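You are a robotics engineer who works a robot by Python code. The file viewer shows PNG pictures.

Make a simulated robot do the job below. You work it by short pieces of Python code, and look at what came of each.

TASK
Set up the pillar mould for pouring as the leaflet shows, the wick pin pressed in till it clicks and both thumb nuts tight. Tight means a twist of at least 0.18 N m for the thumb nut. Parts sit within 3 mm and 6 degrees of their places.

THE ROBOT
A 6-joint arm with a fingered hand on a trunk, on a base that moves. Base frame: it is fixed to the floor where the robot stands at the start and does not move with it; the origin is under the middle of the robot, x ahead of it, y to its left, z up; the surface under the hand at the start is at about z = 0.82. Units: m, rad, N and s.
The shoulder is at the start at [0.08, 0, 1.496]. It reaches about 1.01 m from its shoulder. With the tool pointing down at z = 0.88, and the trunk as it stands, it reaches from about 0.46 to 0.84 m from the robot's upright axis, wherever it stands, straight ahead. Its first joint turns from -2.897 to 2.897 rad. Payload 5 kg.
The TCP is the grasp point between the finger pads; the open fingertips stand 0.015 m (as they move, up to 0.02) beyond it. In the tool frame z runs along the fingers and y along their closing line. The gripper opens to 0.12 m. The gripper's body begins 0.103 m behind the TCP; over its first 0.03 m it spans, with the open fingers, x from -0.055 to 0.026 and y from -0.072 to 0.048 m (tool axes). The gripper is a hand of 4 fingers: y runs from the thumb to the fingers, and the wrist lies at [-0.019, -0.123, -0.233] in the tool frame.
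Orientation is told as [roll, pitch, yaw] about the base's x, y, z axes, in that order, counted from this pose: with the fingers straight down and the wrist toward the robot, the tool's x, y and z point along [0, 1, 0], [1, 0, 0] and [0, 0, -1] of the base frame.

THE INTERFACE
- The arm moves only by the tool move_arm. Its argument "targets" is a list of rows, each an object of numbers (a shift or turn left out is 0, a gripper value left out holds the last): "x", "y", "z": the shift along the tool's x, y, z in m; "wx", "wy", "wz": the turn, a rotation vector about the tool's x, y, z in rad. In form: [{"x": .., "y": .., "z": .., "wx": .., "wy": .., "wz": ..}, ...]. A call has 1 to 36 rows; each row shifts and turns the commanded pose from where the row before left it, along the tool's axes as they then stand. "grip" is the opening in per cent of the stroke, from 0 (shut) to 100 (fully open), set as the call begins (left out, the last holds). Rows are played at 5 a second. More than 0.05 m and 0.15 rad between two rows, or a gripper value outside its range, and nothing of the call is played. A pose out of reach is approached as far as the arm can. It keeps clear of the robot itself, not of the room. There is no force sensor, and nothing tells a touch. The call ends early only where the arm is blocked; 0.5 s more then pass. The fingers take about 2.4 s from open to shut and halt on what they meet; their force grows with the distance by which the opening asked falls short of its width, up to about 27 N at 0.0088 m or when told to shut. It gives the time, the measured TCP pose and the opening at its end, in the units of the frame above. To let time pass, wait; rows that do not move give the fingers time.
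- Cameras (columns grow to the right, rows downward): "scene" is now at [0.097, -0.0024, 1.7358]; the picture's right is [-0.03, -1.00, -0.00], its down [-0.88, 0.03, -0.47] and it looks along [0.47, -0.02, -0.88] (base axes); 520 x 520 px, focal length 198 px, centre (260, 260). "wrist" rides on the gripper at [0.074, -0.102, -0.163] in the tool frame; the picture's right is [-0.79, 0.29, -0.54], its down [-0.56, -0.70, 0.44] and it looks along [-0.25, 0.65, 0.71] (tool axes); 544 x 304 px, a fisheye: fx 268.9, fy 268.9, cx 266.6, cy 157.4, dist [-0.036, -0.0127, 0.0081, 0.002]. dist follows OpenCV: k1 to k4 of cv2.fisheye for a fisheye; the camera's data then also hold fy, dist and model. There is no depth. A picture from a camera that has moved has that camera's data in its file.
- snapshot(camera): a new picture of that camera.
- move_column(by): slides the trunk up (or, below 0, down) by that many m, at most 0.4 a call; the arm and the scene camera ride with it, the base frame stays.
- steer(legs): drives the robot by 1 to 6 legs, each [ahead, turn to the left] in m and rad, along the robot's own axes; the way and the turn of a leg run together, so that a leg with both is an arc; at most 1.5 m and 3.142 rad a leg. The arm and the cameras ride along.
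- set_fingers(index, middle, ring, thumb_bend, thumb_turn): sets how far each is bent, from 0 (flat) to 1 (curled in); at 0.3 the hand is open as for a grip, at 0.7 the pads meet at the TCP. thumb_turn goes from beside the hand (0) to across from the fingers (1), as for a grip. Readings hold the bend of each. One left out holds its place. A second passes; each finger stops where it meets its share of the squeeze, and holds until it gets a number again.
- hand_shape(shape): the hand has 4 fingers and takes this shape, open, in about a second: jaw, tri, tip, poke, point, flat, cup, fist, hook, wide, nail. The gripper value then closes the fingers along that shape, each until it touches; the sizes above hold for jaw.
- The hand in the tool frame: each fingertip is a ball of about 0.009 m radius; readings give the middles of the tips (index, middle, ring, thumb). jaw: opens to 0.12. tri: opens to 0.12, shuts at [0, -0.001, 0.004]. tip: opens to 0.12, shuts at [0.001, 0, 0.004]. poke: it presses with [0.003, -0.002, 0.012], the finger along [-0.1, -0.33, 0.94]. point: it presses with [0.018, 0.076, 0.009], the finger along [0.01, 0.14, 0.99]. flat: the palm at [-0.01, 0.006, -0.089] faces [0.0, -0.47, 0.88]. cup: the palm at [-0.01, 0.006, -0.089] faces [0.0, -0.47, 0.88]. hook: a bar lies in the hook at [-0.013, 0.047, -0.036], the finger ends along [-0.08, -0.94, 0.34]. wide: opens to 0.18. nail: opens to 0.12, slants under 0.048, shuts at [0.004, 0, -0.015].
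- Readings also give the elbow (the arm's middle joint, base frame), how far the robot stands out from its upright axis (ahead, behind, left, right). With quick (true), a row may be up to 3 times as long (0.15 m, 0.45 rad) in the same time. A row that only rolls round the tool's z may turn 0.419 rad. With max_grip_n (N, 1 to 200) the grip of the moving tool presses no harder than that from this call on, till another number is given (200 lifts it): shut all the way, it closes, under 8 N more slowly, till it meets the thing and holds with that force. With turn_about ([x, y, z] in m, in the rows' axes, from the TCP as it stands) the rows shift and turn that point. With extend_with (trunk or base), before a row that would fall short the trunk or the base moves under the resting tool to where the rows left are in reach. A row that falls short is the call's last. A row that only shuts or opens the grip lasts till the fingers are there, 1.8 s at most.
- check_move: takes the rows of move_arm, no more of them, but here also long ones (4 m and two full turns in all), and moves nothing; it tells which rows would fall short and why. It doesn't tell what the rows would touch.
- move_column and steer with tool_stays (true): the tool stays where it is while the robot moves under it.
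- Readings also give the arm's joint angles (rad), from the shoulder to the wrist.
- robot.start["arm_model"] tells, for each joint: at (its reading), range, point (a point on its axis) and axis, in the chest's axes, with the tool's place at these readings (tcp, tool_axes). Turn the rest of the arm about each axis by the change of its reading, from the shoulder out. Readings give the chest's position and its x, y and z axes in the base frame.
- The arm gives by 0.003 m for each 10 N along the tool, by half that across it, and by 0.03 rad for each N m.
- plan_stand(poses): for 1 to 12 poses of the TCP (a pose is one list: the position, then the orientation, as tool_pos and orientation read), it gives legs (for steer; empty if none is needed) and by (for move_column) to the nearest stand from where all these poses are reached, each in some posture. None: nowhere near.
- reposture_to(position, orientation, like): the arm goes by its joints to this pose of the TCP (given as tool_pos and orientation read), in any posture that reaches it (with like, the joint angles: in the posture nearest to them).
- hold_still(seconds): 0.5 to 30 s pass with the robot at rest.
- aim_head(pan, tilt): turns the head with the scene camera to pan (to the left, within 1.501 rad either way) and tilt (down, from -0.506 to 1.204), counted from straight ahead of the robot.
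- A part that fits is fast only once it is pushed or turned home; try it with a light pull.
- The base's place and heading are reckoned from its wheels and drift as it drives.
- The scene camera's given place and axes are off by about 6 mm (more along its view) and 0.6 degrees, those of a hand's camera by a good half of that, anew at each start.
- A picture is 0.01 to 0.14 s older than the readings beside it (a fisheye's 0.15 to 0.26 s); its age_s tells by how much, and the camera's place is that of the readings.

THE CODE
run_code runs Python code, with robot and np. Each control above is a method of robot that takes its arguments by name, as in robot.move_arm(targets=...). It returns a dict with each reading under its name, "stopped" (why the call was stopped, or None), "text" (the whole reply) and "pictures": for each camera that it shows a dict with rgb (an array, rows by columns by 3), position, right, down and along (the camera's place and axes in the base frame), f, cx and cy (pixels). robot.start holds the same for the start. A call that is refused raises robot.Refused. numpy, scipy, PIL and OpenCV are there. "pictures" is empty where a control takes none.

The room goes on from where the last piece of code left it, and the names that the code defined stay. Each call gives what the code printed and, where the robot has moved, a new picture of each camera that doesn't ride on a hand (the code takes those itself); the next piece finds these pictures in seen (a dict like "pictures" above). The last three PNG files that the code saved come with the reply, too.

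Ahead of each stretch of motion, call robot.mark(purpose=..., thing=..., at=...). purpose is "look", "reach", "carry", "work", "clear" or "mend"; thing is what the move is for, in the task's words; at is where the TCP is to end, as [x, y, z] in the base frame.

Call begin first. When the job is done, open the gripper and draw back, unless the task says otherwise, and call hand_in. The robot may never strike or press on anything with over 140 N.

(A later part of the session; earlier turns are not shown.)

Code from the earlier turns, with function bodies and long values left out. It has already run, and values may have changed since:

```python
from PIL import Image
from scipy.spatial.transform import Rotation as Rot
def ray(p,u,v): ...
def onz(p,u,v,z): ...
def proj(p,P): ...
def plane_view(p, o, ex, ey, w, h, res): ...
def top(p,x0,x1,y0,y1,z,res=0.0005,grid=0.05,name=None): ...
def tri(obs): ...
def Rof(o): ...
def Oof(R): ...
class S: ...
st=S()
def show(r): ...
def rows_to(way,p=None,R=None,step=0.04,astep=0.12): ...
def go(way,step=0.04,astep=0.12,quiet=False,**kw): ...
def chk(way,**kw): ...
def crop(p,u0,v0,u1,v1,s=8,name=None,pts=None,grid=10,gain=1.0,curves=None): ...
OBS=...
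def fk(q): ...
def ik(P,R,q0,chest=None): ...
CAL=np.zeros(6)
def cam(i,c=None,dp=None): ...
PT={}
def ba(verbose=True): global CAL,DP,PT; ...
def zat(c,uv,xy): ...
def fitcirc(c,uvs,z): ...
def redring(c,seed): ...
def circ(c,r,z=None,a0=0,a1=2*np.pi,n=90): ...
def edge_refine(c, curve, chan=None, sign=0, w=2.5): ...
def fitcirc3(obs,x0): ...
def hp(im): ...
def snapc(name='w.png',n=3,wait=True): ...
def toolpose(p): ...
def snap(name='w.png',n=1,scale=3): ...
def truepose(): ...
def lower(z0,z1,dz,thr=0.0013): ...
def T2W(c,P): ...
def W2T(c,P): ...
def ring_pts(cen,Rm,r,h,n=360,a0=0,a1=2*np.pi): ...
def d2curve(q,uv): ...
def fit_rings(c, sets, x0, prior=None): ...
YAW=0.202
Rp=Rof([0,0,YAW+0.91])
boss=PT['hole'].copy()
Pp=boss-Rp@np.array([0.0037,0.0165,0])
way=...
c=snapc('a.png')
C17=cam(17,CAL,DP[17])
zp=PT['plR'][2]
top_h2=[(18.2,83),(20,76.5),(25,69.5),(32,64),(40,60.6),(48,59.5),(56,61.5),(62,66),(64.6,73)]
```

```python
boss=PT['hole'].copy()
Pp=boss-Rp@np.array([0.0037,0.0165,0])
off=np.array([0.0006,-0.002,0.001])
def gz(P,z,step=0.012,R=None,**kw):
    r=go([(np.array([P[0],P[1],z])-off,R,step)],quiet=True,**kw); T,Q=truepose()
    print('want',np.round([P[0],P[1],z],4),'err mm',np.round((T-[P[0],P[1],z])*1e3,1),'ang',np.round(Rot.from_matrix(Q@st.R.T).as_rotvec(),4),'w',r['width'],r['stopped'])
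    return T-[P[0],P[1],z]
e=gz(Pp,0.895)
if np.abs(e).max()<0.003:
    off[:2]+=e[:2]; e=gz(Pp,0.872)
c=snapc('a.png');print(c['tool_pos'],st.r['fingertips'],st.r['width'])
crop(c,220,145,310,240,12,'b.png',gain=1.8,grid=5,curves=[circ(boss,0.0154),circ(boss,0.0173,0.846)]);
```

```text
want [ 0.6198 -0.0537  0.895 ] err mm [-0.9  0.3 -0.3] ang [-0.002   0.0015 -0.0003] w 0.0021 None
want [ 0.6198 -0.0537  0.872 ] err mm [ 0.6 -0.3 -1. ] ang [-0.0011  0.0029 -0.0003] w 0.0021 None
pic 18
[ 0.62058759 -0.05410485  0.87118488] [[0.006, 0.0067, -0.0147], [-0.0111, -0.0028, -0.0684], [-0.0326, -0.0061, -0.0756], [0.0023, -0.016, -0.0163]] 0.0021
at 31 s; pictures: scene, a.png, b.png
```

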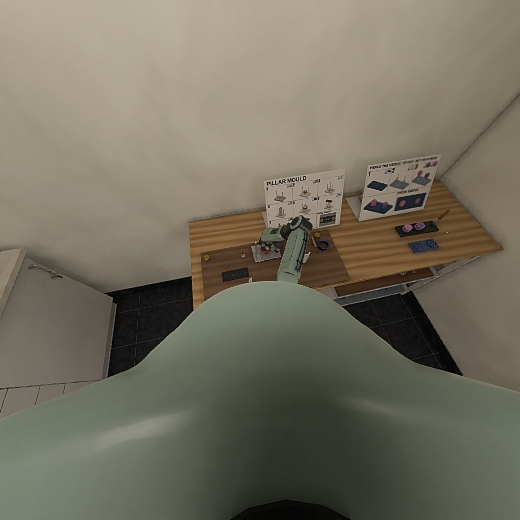

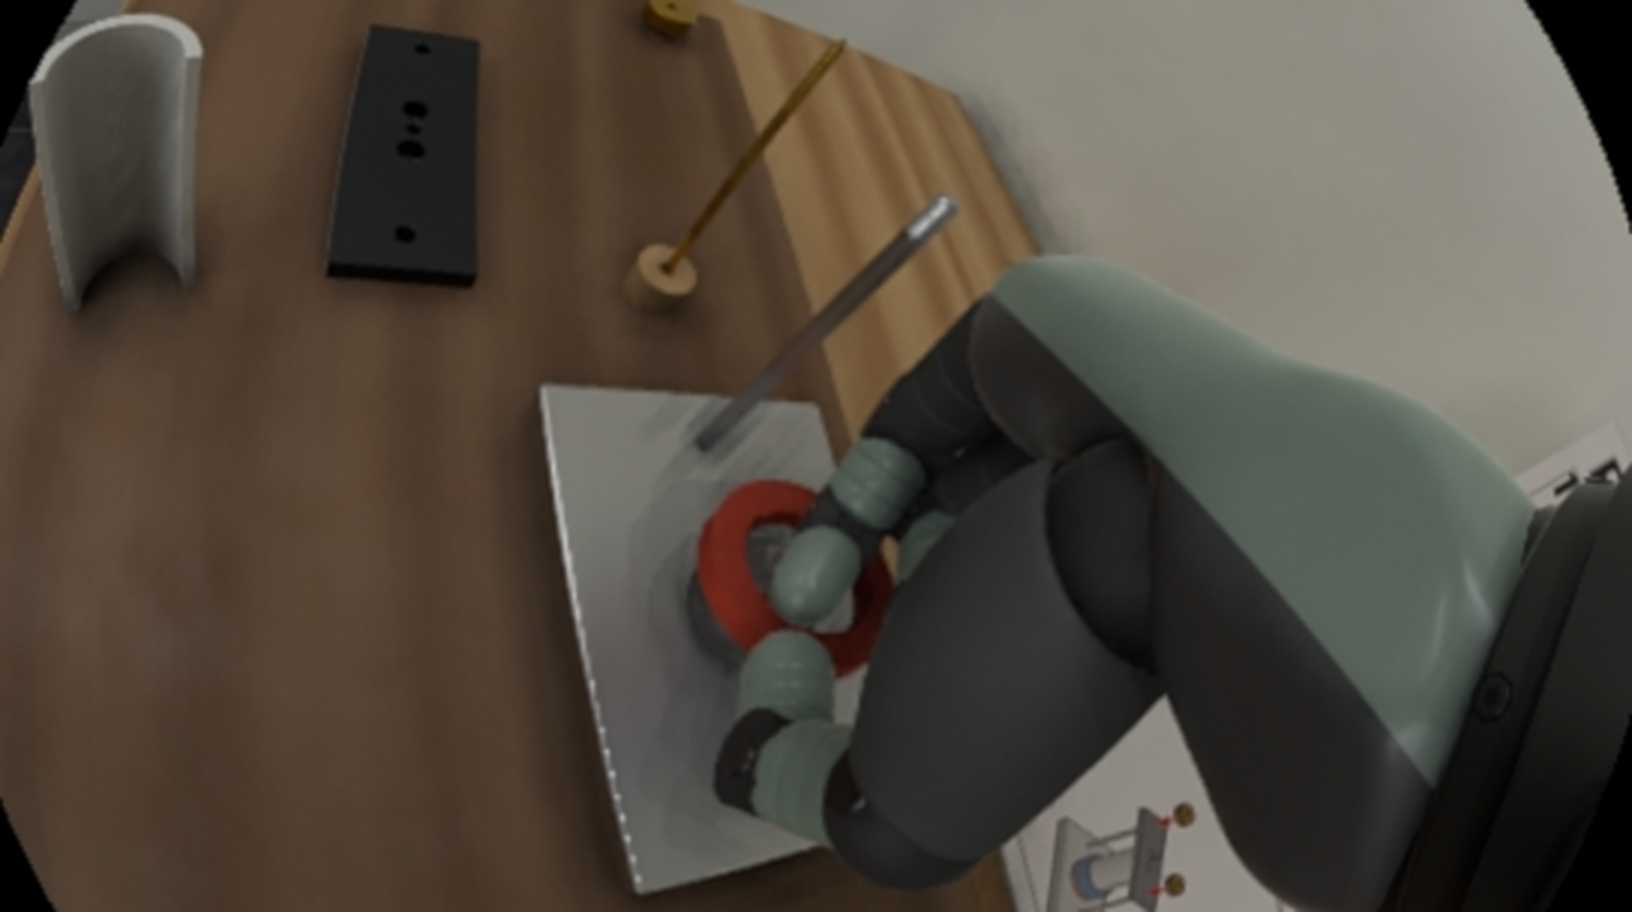

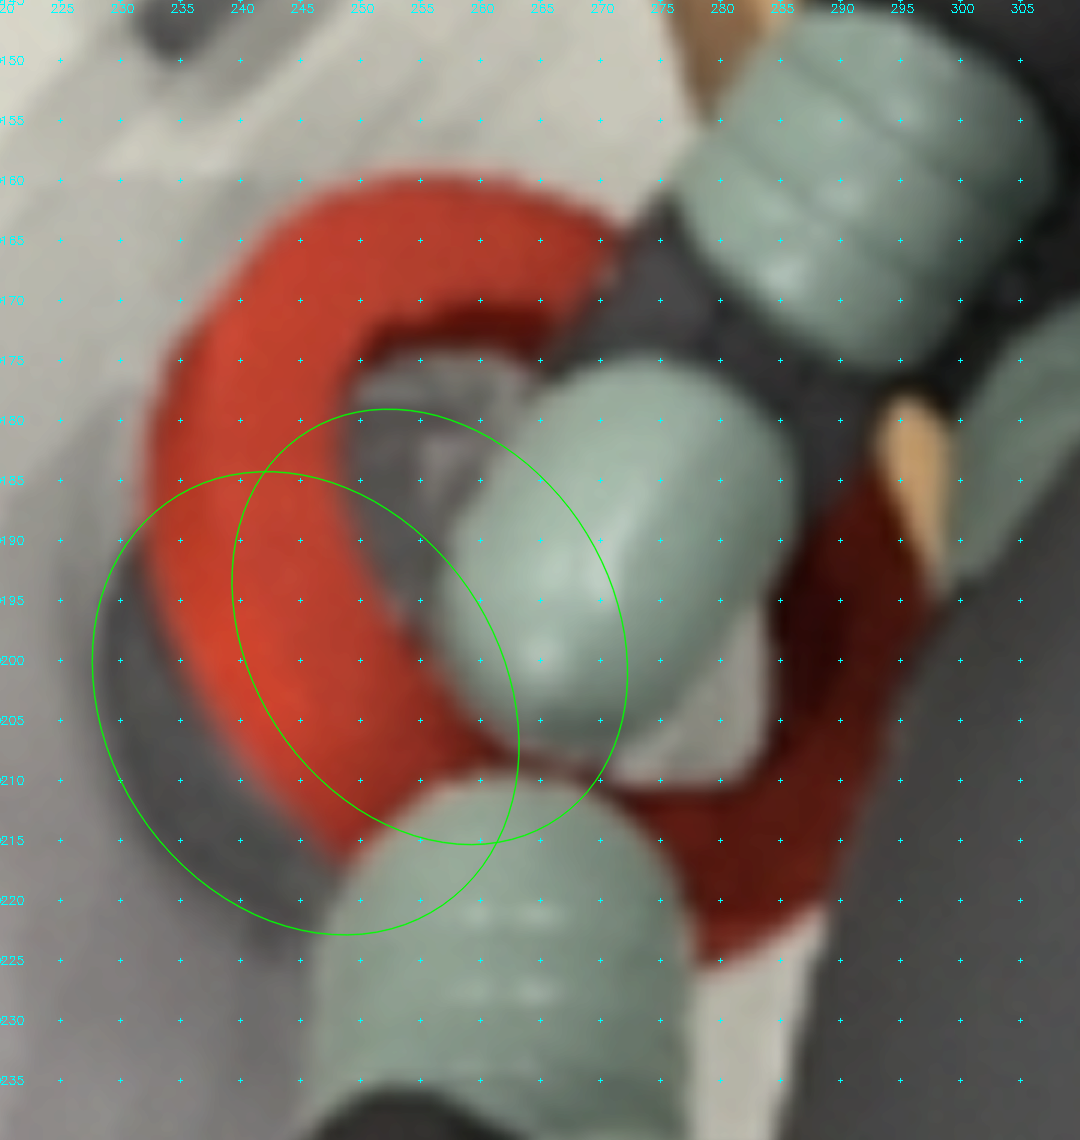

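```python
off+=np.array([0.0005,-0.0003,-0.0008])
e=gz(Pp,0.8605,step=0.004)
c=snapc(None);print(c['tool_pos'],st.r['fingertips'],st.r['width'])
crop(c,220,145,310,240,12,'b.png',gain=1.8,grid=5,curves=[circ(boss,0.0154),circ(boss,0.0173,0.846)]);
```

```text
want [ 0.6198 -0.0537  0.8605] err mm [ 0.4  0.9 -0.8] ang [-0.0023  0.0022 -0.0006] w 0.0022 None
pic 19
[ 0.62027257 -0.05282171  0.85973294] [[0.0064, 0.0073, -0.0154], [-0.0111, -0.0028, -0.0684], [-0.0326, -0.0061, -0.0756], [0.0023, -0.016, -0.0163]] 0.0022
at 32 s; pictures: scene, b.png
```

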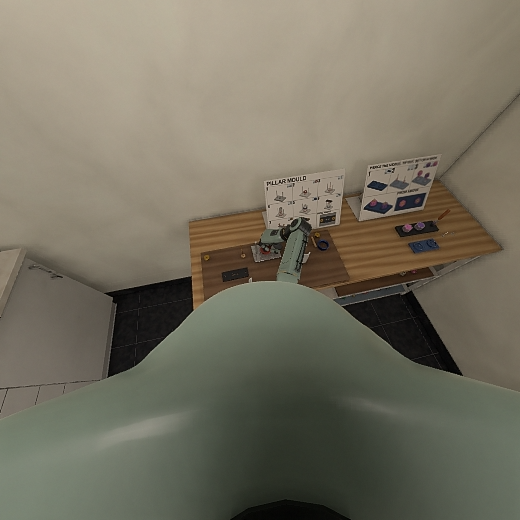

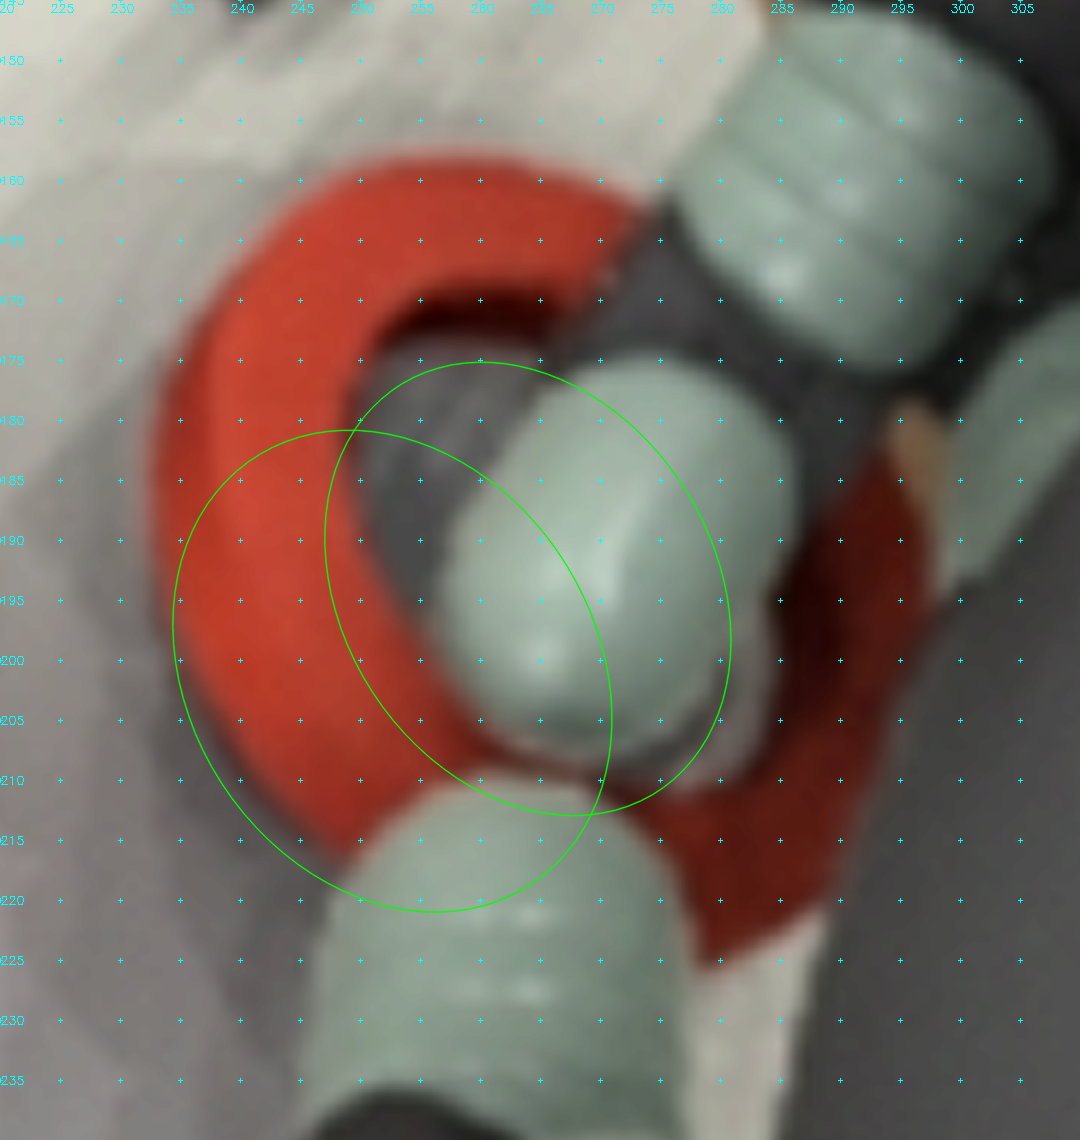

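```python
robot.mark(purpose='clear',thing='red gasket',at=[Pp[0],Pp[1],0.885])
r=robot.move_arm(targets=[{}],grip=16,max_grip_n=200); st.r=r; show(r); print(r['fingertips'])
e=gz(Pp,0.89,step=0.012)
c=snapc('a.png')
crop(c,200,145,310,250,10,'b.png',gain=1.8,grid=5,curves=[circ(boss,0.0154),circ(boss,0.0282,0.8465),circ(boss,0.0282,0.853)]);
```

```text
t 33.7 pos [0.6193, -0.0523, 0.8606] ori [0.0, 0.005, 1.111] w 0.0203 stop None 
  q [0.328, 0.393, 0.0, 1.173, 0.639, -1.487, -1.468] bend [0.72, 0.93, 0.95, 0.48, 1.0] chest [0.0007, -0.0003, 1.4962]
[[0.0036, 0.0199, -0.0134], [-0.0111, -0.0054, -0.0555], [-0.0334, -0.009, -0.0661], [0.0031, -0.0206, -0.0166]]
want [ 0.6198 -0.0537  0.89  ] err mm [-0.7 -0.1  0.2] ang [-0.0031  0.0003 -0.0015] w 0.0208 None
pic 20
at 35 s; pictures: scene, a.png, b.png
```

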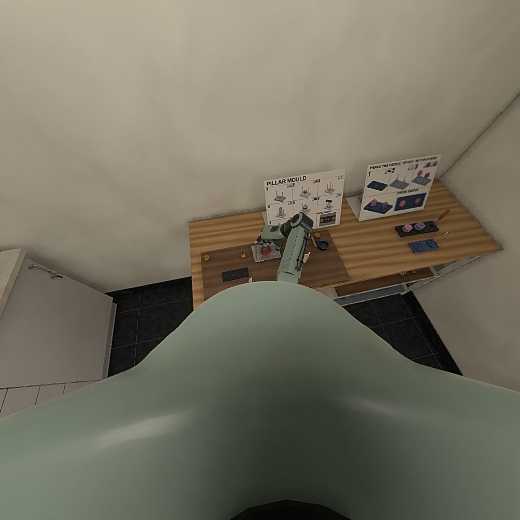

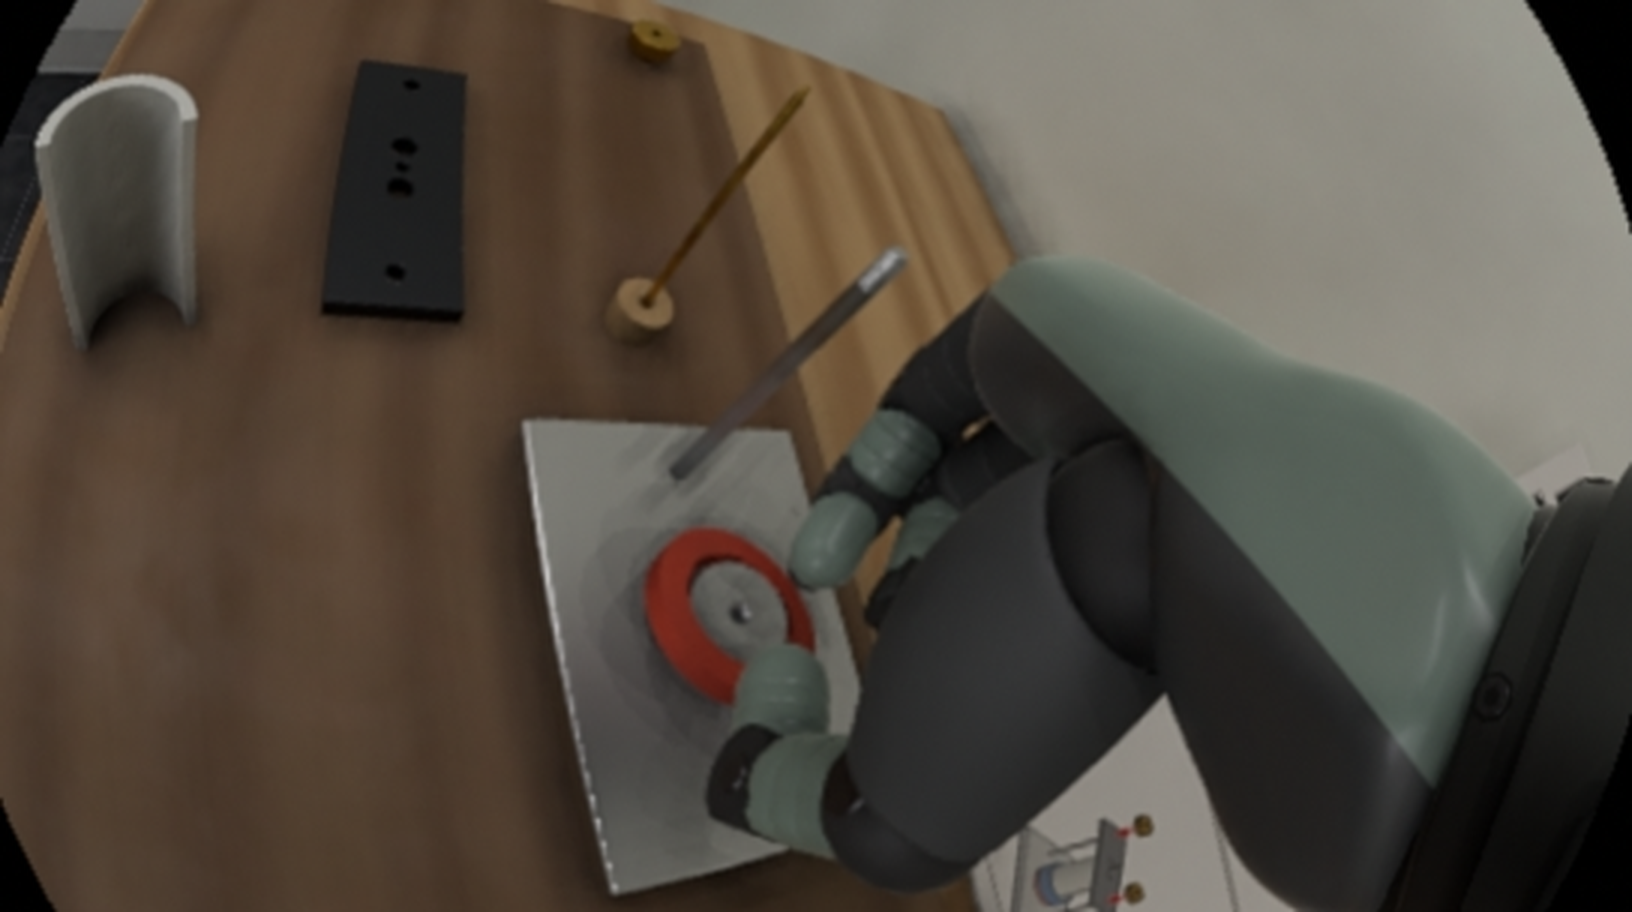

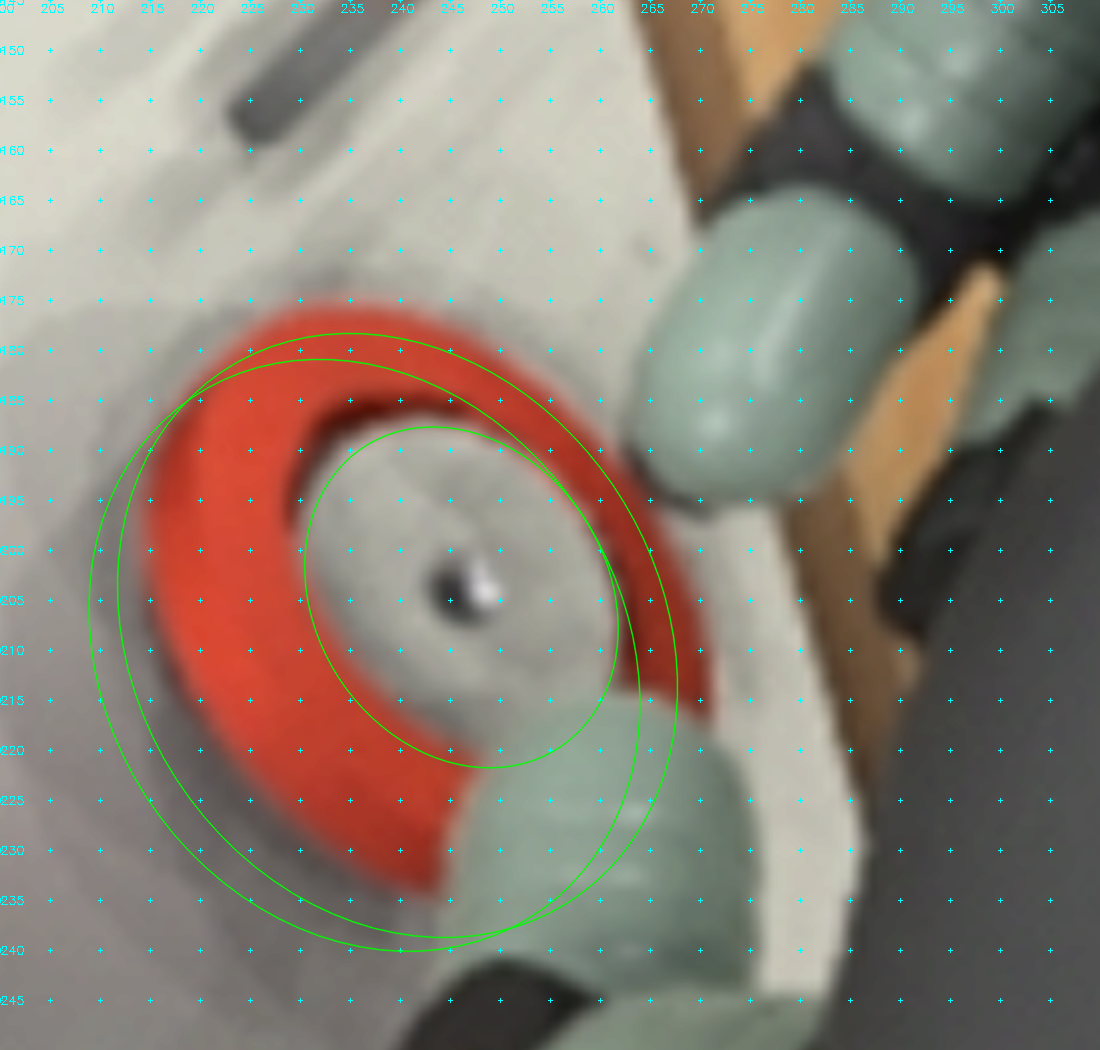

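```python
sets=[(0.0282,0,[(219,186),(223,179.5),(229,176),(236,175.2),(245,177.3),(253,182),(260,188),(266,197),(270,207),(271.3,216)]),
(0.0184,0,[(228.3,197),(229,191),(232,186.5),(238,184.3),(245,184.3),(231,208),(236,214),(246,220.5)]),
(0.0282,-0.0065,[(215,192),(214,199),(216,210),(221,219),(228,227),(236,232.5),(243,235.3)])]
cen,Rm=fit_rings(c,sets,np.r_[boss[:2],0.862,0,0],prior=lambda x,Rm:((x[:3]-0.003*Rm[:,2])[:2]-boss[:2])/0.0015)
n=Rm[:,2];print(cen,n,np.degrees(np.arccos(n[2])),'high dir tool',c['tool_R'].T@np.r_[-n[:2]/np.linalg.norm(n[:2]),0])
crop(c,200,145,310,250,10,'b.png',gain=1.8,grid=5,curves=[ring_pts(cen,Rm,r,h) for r,h,_ in sets]);
```

```text
rms 0.3605640650626983 sd [0.0008 0.0006 0.0015 0.0141 0.0141]
[ 0.62362712 -0.03588006  0.86249873] [0.13754026 0.18081335 0.97385277] 13.131108051922638 high dir tool [ 0.18929048 -0.98191768  0.00260354]
at 35 s; pictures: b.png
```

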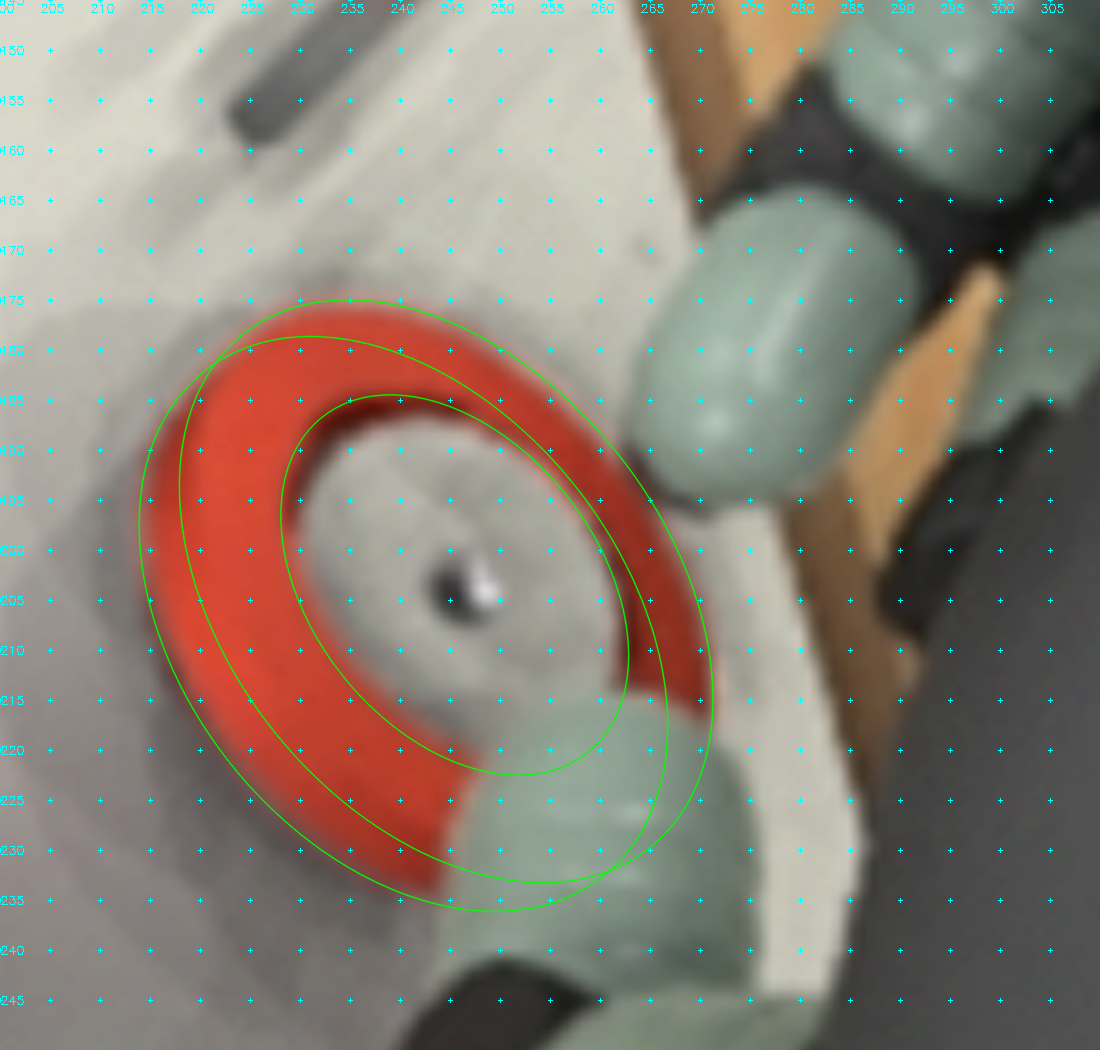

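```python
Rq=Rof([0,0,0.97]); Pq=boss-Rq@np.array([0.003,0,0])
robot.mark(purpose='work',thing='red gasket',at=[Pq[0],Pq[1],0.852])
r=go([(np.array([Pq[0],Pq[1],0.874])-off,Rq,0.006)],grip=33,quiet=True); print(r['fingertips'],r['width'],truepose()[0]-Pq)
e=gz(Pq,0.857,step=0.004)
c=snapc('a.png');print(st.r['fingertips'])
crop(c,210,150,330,270,9,'b.png',gain=1.8,grid=5,curves=[circ(boss,0.0154),circ(boss,0.0282,0.8465),circ(boss,0.0282,0.853)]);
```

```text
[[0.0032, 0.0286, -0.0151], [-0.0111, -0.0054, -0.0555], [-0.0331, -0.0075, -0.0656], [0.0031, -0.0305, -0.0158]] 0.0385 [0.00056321 0.000778   0.01046056]
want [ 0.6263 -0.039   0.857 ] err mm [ 0.2  1.7 -0.6] ang [-0.0011 -0.0008 -0.0017] w 0.0384 None
pic 21
[[0.0032, 0.0286, -0.0151], [-0.0111, -0.0054, -0.0555], [-0.0331, -0.0075, -0.0656], [0.0031, -0.0305, -0.0158]]
at 38 s; pictures: scene, a.png, b.png
```

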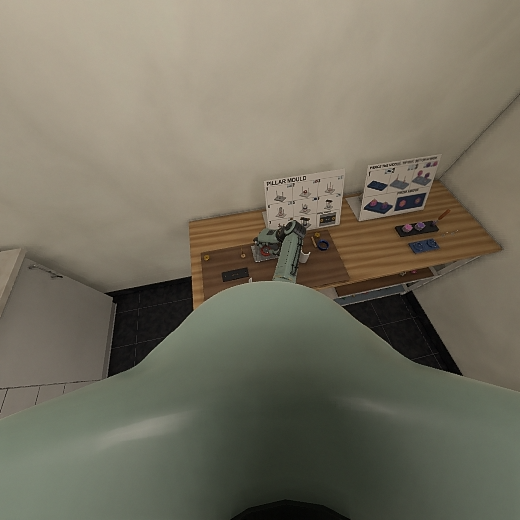

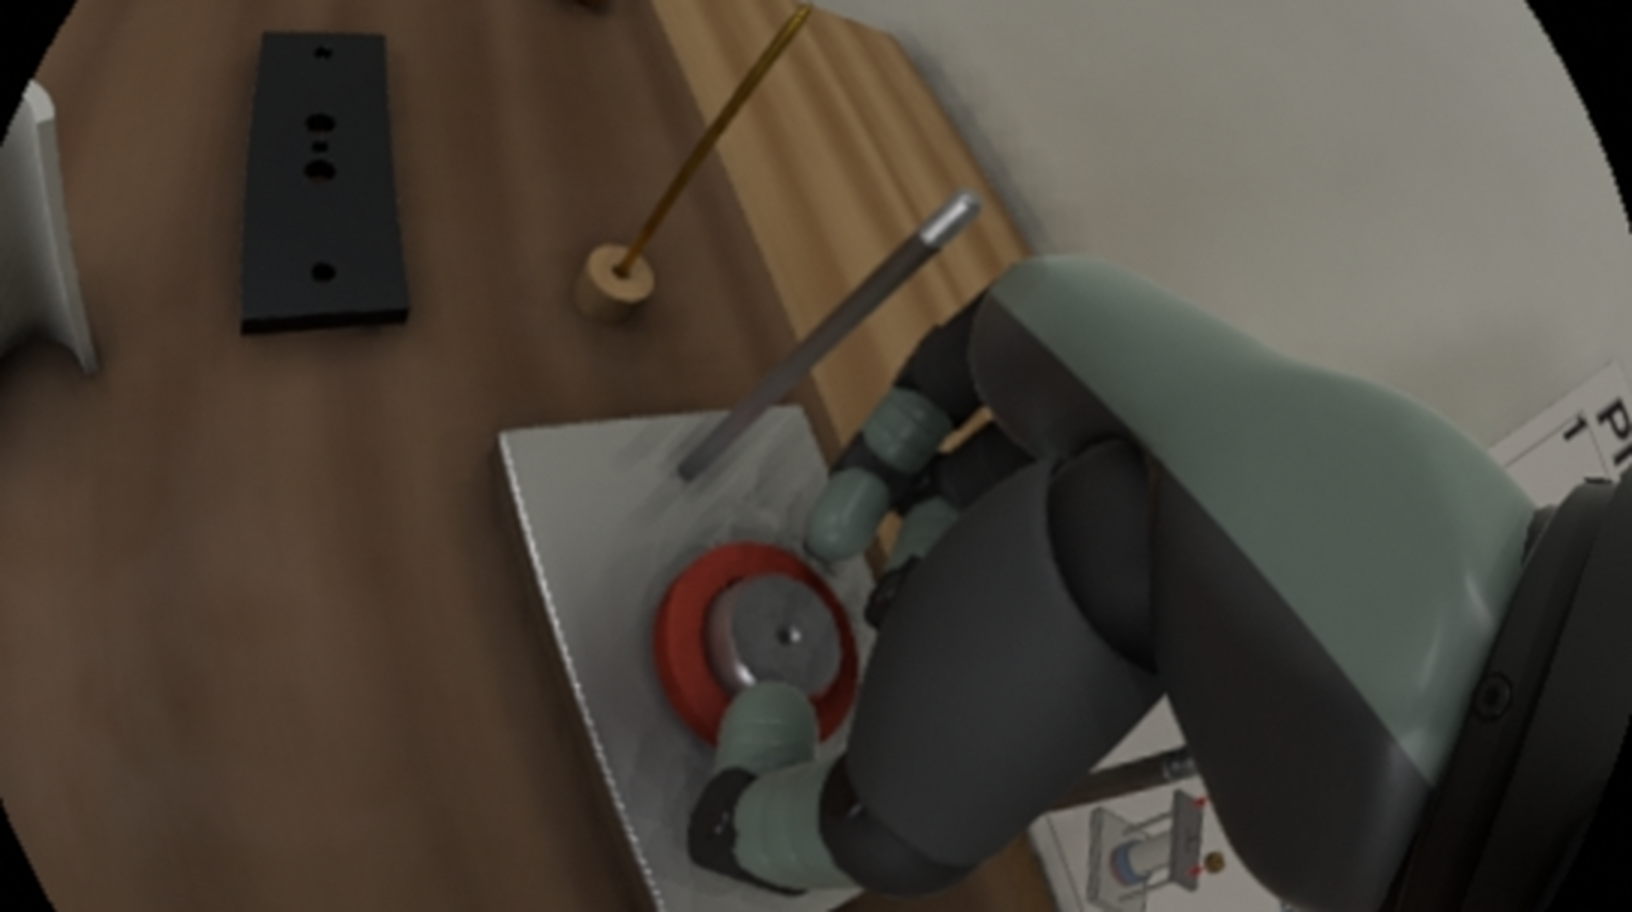

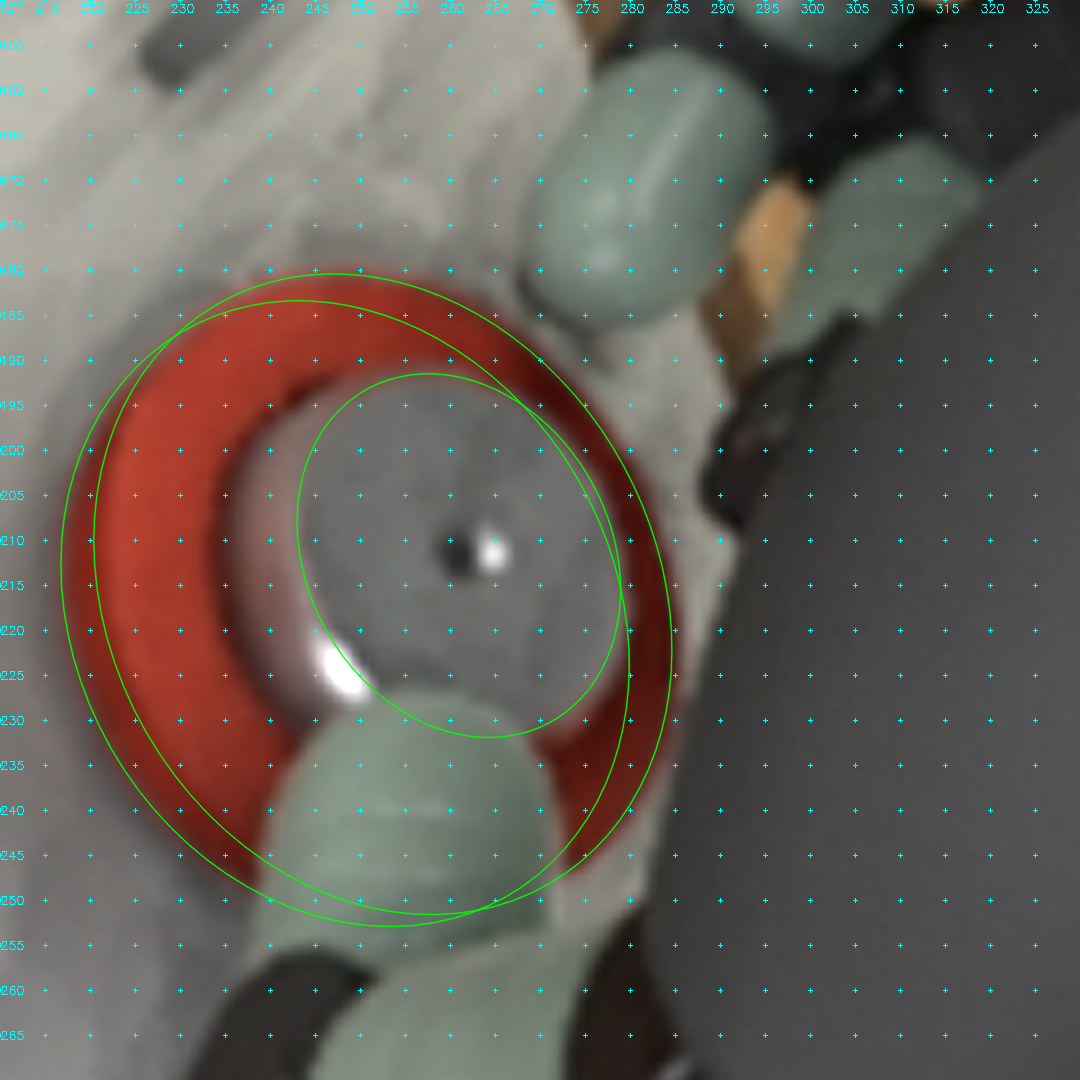

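```python
ims=[crop(cam(17),225,45,260,80,14,grid=5,gain=1.4),crop(cam(18),260,3,295,38,14,grid=5,gain=1.4),crop(cam(20),248,20,283,55,14,grid=5,gain=1.4),crop(cam(21),248,-3,283,32,14,grid=5,gain=1.4)]
Image.fromarray(np.vstack([np.hstack(ims[:2]),np.hstack(ims[2:])])).save('a.png')
ims=[crop(cam(18),200,70,245,110,12,grid=5,gain=1.4,pts=[PT['pinb']]),crop(cam(21),185,70,230,110,12,grid=5,gain=1.4,pts=[PT['pinb']])]
Image.fromarray(np.hstack(ims)).save('b.png')
# leaflet step 4 from best pictures
A_=PT['leafL']; exl=np.array([0.183,-0.983,0]); eyl=-np.array([0.515,0.096,0.846]); eyl/=np.linalg.norm(eyl)
ims=[]
for i in (0,2,11,13):
    cc=cam(i); ims.append(np.clip(plane_view(cc,A_-eyl*0.19+exl*0.01,exl,eyl,0.125,0.11,0.0002)*1.5,0,255).astype(np.uint8))
Image.fromarray(np.vstack([np.hstack(ims[:2]),np.hstack(ims[2:])])).save('c.png')
```

```text
at 38 s; pictures: a.png, b.png, c.png
```

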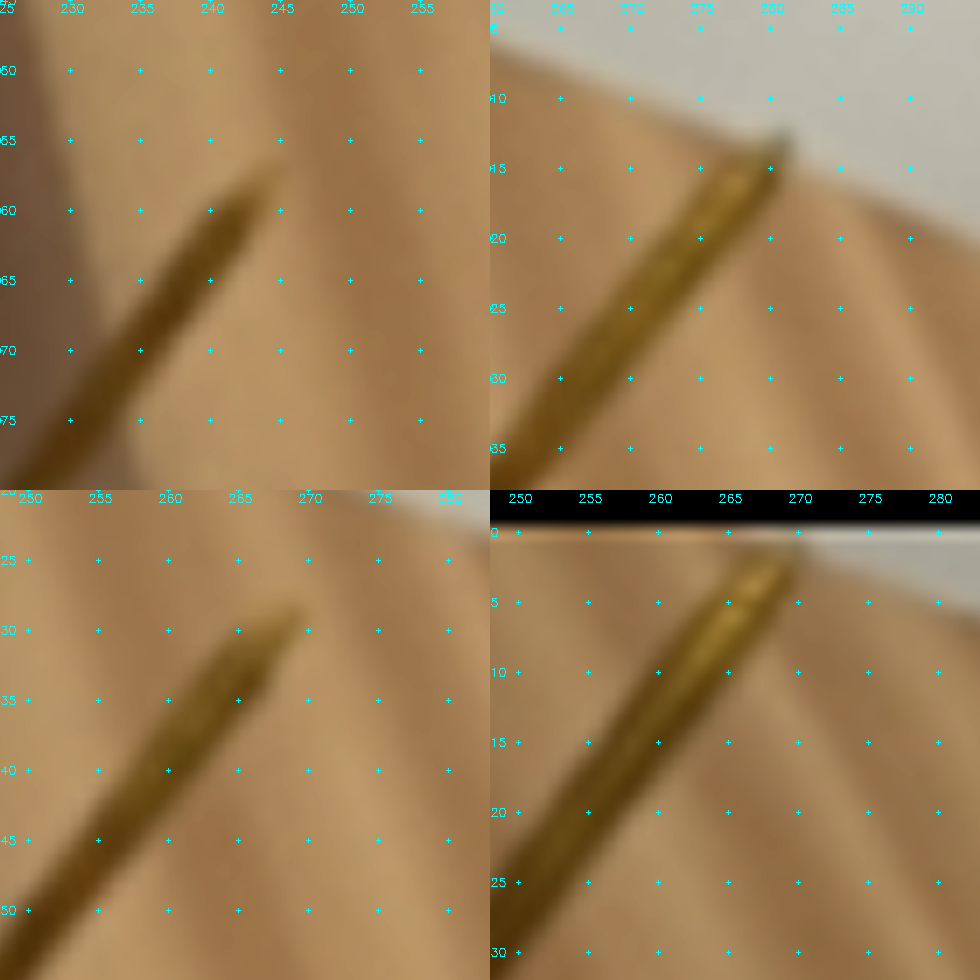

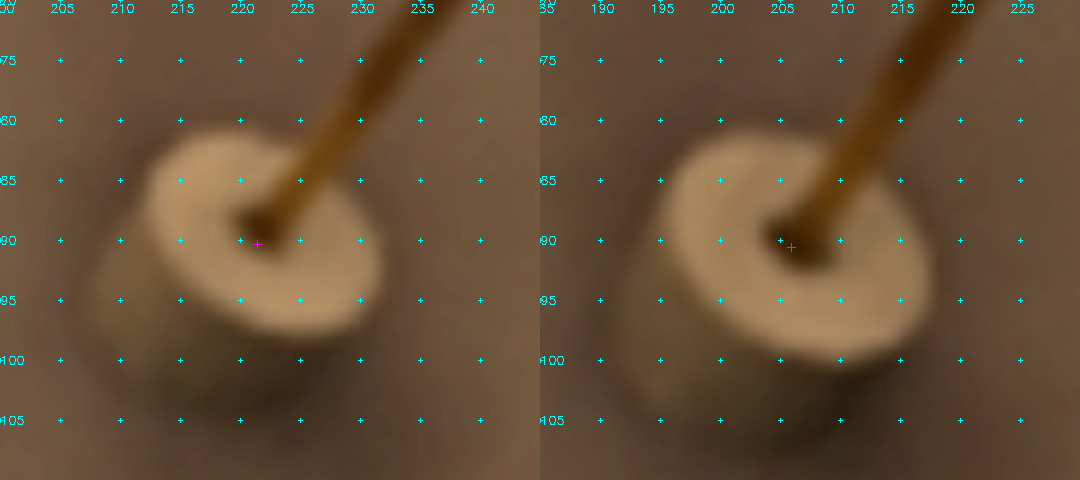

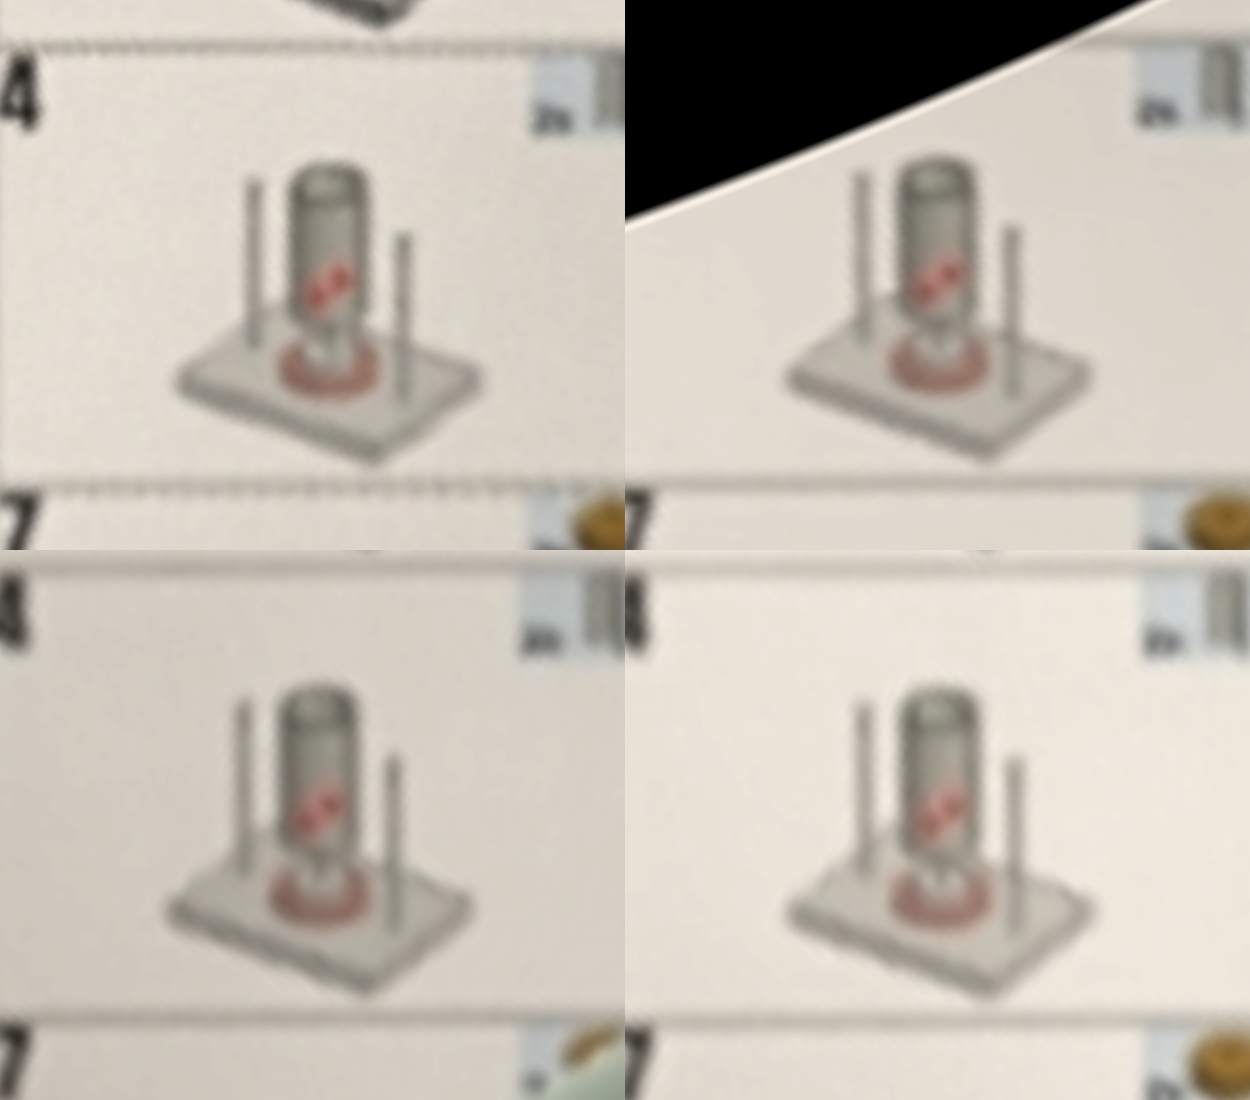

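```python
X,e=tri([(cam(17),244.6,57.0),(cam(18),280.8,13.0),(cam(20),268.8,28.6),(cam(21),269.7,1.0)]);print(X,e)
for i,uv in ((17,(244.6,57.0)),(18,(280.8,13.0)),(21,(269.7,1.0))): print(zat(cam(i),uv,PT['pinb'][:2]))
print(proj(cam(0),X),proj(cam(0),PT['pinb']+0.3*(X-PT['pinb'])))
pin=PT['pinb'].copy()
robot.mark(purpose='clear',thing='red gasket',at=[Pq[0],Pq[1],0.985])
r=go([(np.array([Pq[0],Pq[1],0.96])-off,None,0.026),([0.62,-0.02,0.99],None,0.03),([0.603,0.075,0.99],None,0.035)])
robot.mark(purpose='reach',thing='wick pin',at=[pin[0],pin[1],0.943])
r=robot.hand_shape(shape='tip'); st.r=r; print(r['fingertips'],r['width'])
r=go([([pin[0],pin[1],0.972],None,0.004)],grip=22)
c=snapc('a.png');print(c['tool_pos'],st.r['fingertips'],st.r['width'])
crop(c,160,130,330,290,7,'b.png',gain=1.6,pts=[T2W(c,t) for t in c['tips']]+[X,pin,[pin[0],pin[1],0.953]]);
```

```text
[0.6039606  0.08870609 0.94912182] [array([-0.1 ,  0.24]), array([-0.4 ,  0.19]), array([0.77, 0.32]), array([-0.38, -0.88])]
0.9534885379973335
0.9518929862635522
0.9509593197724429
[ -3.8350072  181.41571082] [ 13.20037625 202.63063936]
t 40.5 pos [0.6022, 0.0739, 0.9889] ori [-0.001, 0.001, 0.967] w 0.0384 stop None 
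  q [0.08, 0.267, 0.0, 1.74, 0.548, -1.637, -0.908] bend [0.68, 0.93, 0.95, 0.48, 1.0] chest [0.0008, -0.0005, 1.4953]
  err mm [-0.8 -1.1 -1.1] ang [-0.001 -0.    -0.003]
[[-0.0003, 0.0665, 0.0038], [-0.0111, -0.0054, -0.0555], [-0.0331, -0.0075, -0.0656], [0.0017, -0.0682, 0.0035]] 0.1099
t 43.0 pos [0.6032, 0.082, 0.9719] ori [-0.001, 0.001, 0.967] w 0.0337 stop None 
  q [0.063, 0.257, 0.0, 1.703, 0.541, -1.587, -0.92] bend [0.59, 0.93, 0.95, 0.56, 1.0] chest [0.0007, 0.0001, 1.4953]
  err mm [ 1.2 -0.8 -0.1] ang [-0.001 -0.    -0.003]
pic 22
[0.6034308  0.08094168 0.97207588] [[0.0009, 0.0204, 0.0048], [-0.0111, -0.0054, -0.0555], [-0.0331, -0.0075, -0.0656], [-0.0002, -0.0232, 0.0035]] 0.0283
at 44 s; pictures: scene, a.png, b.png
```

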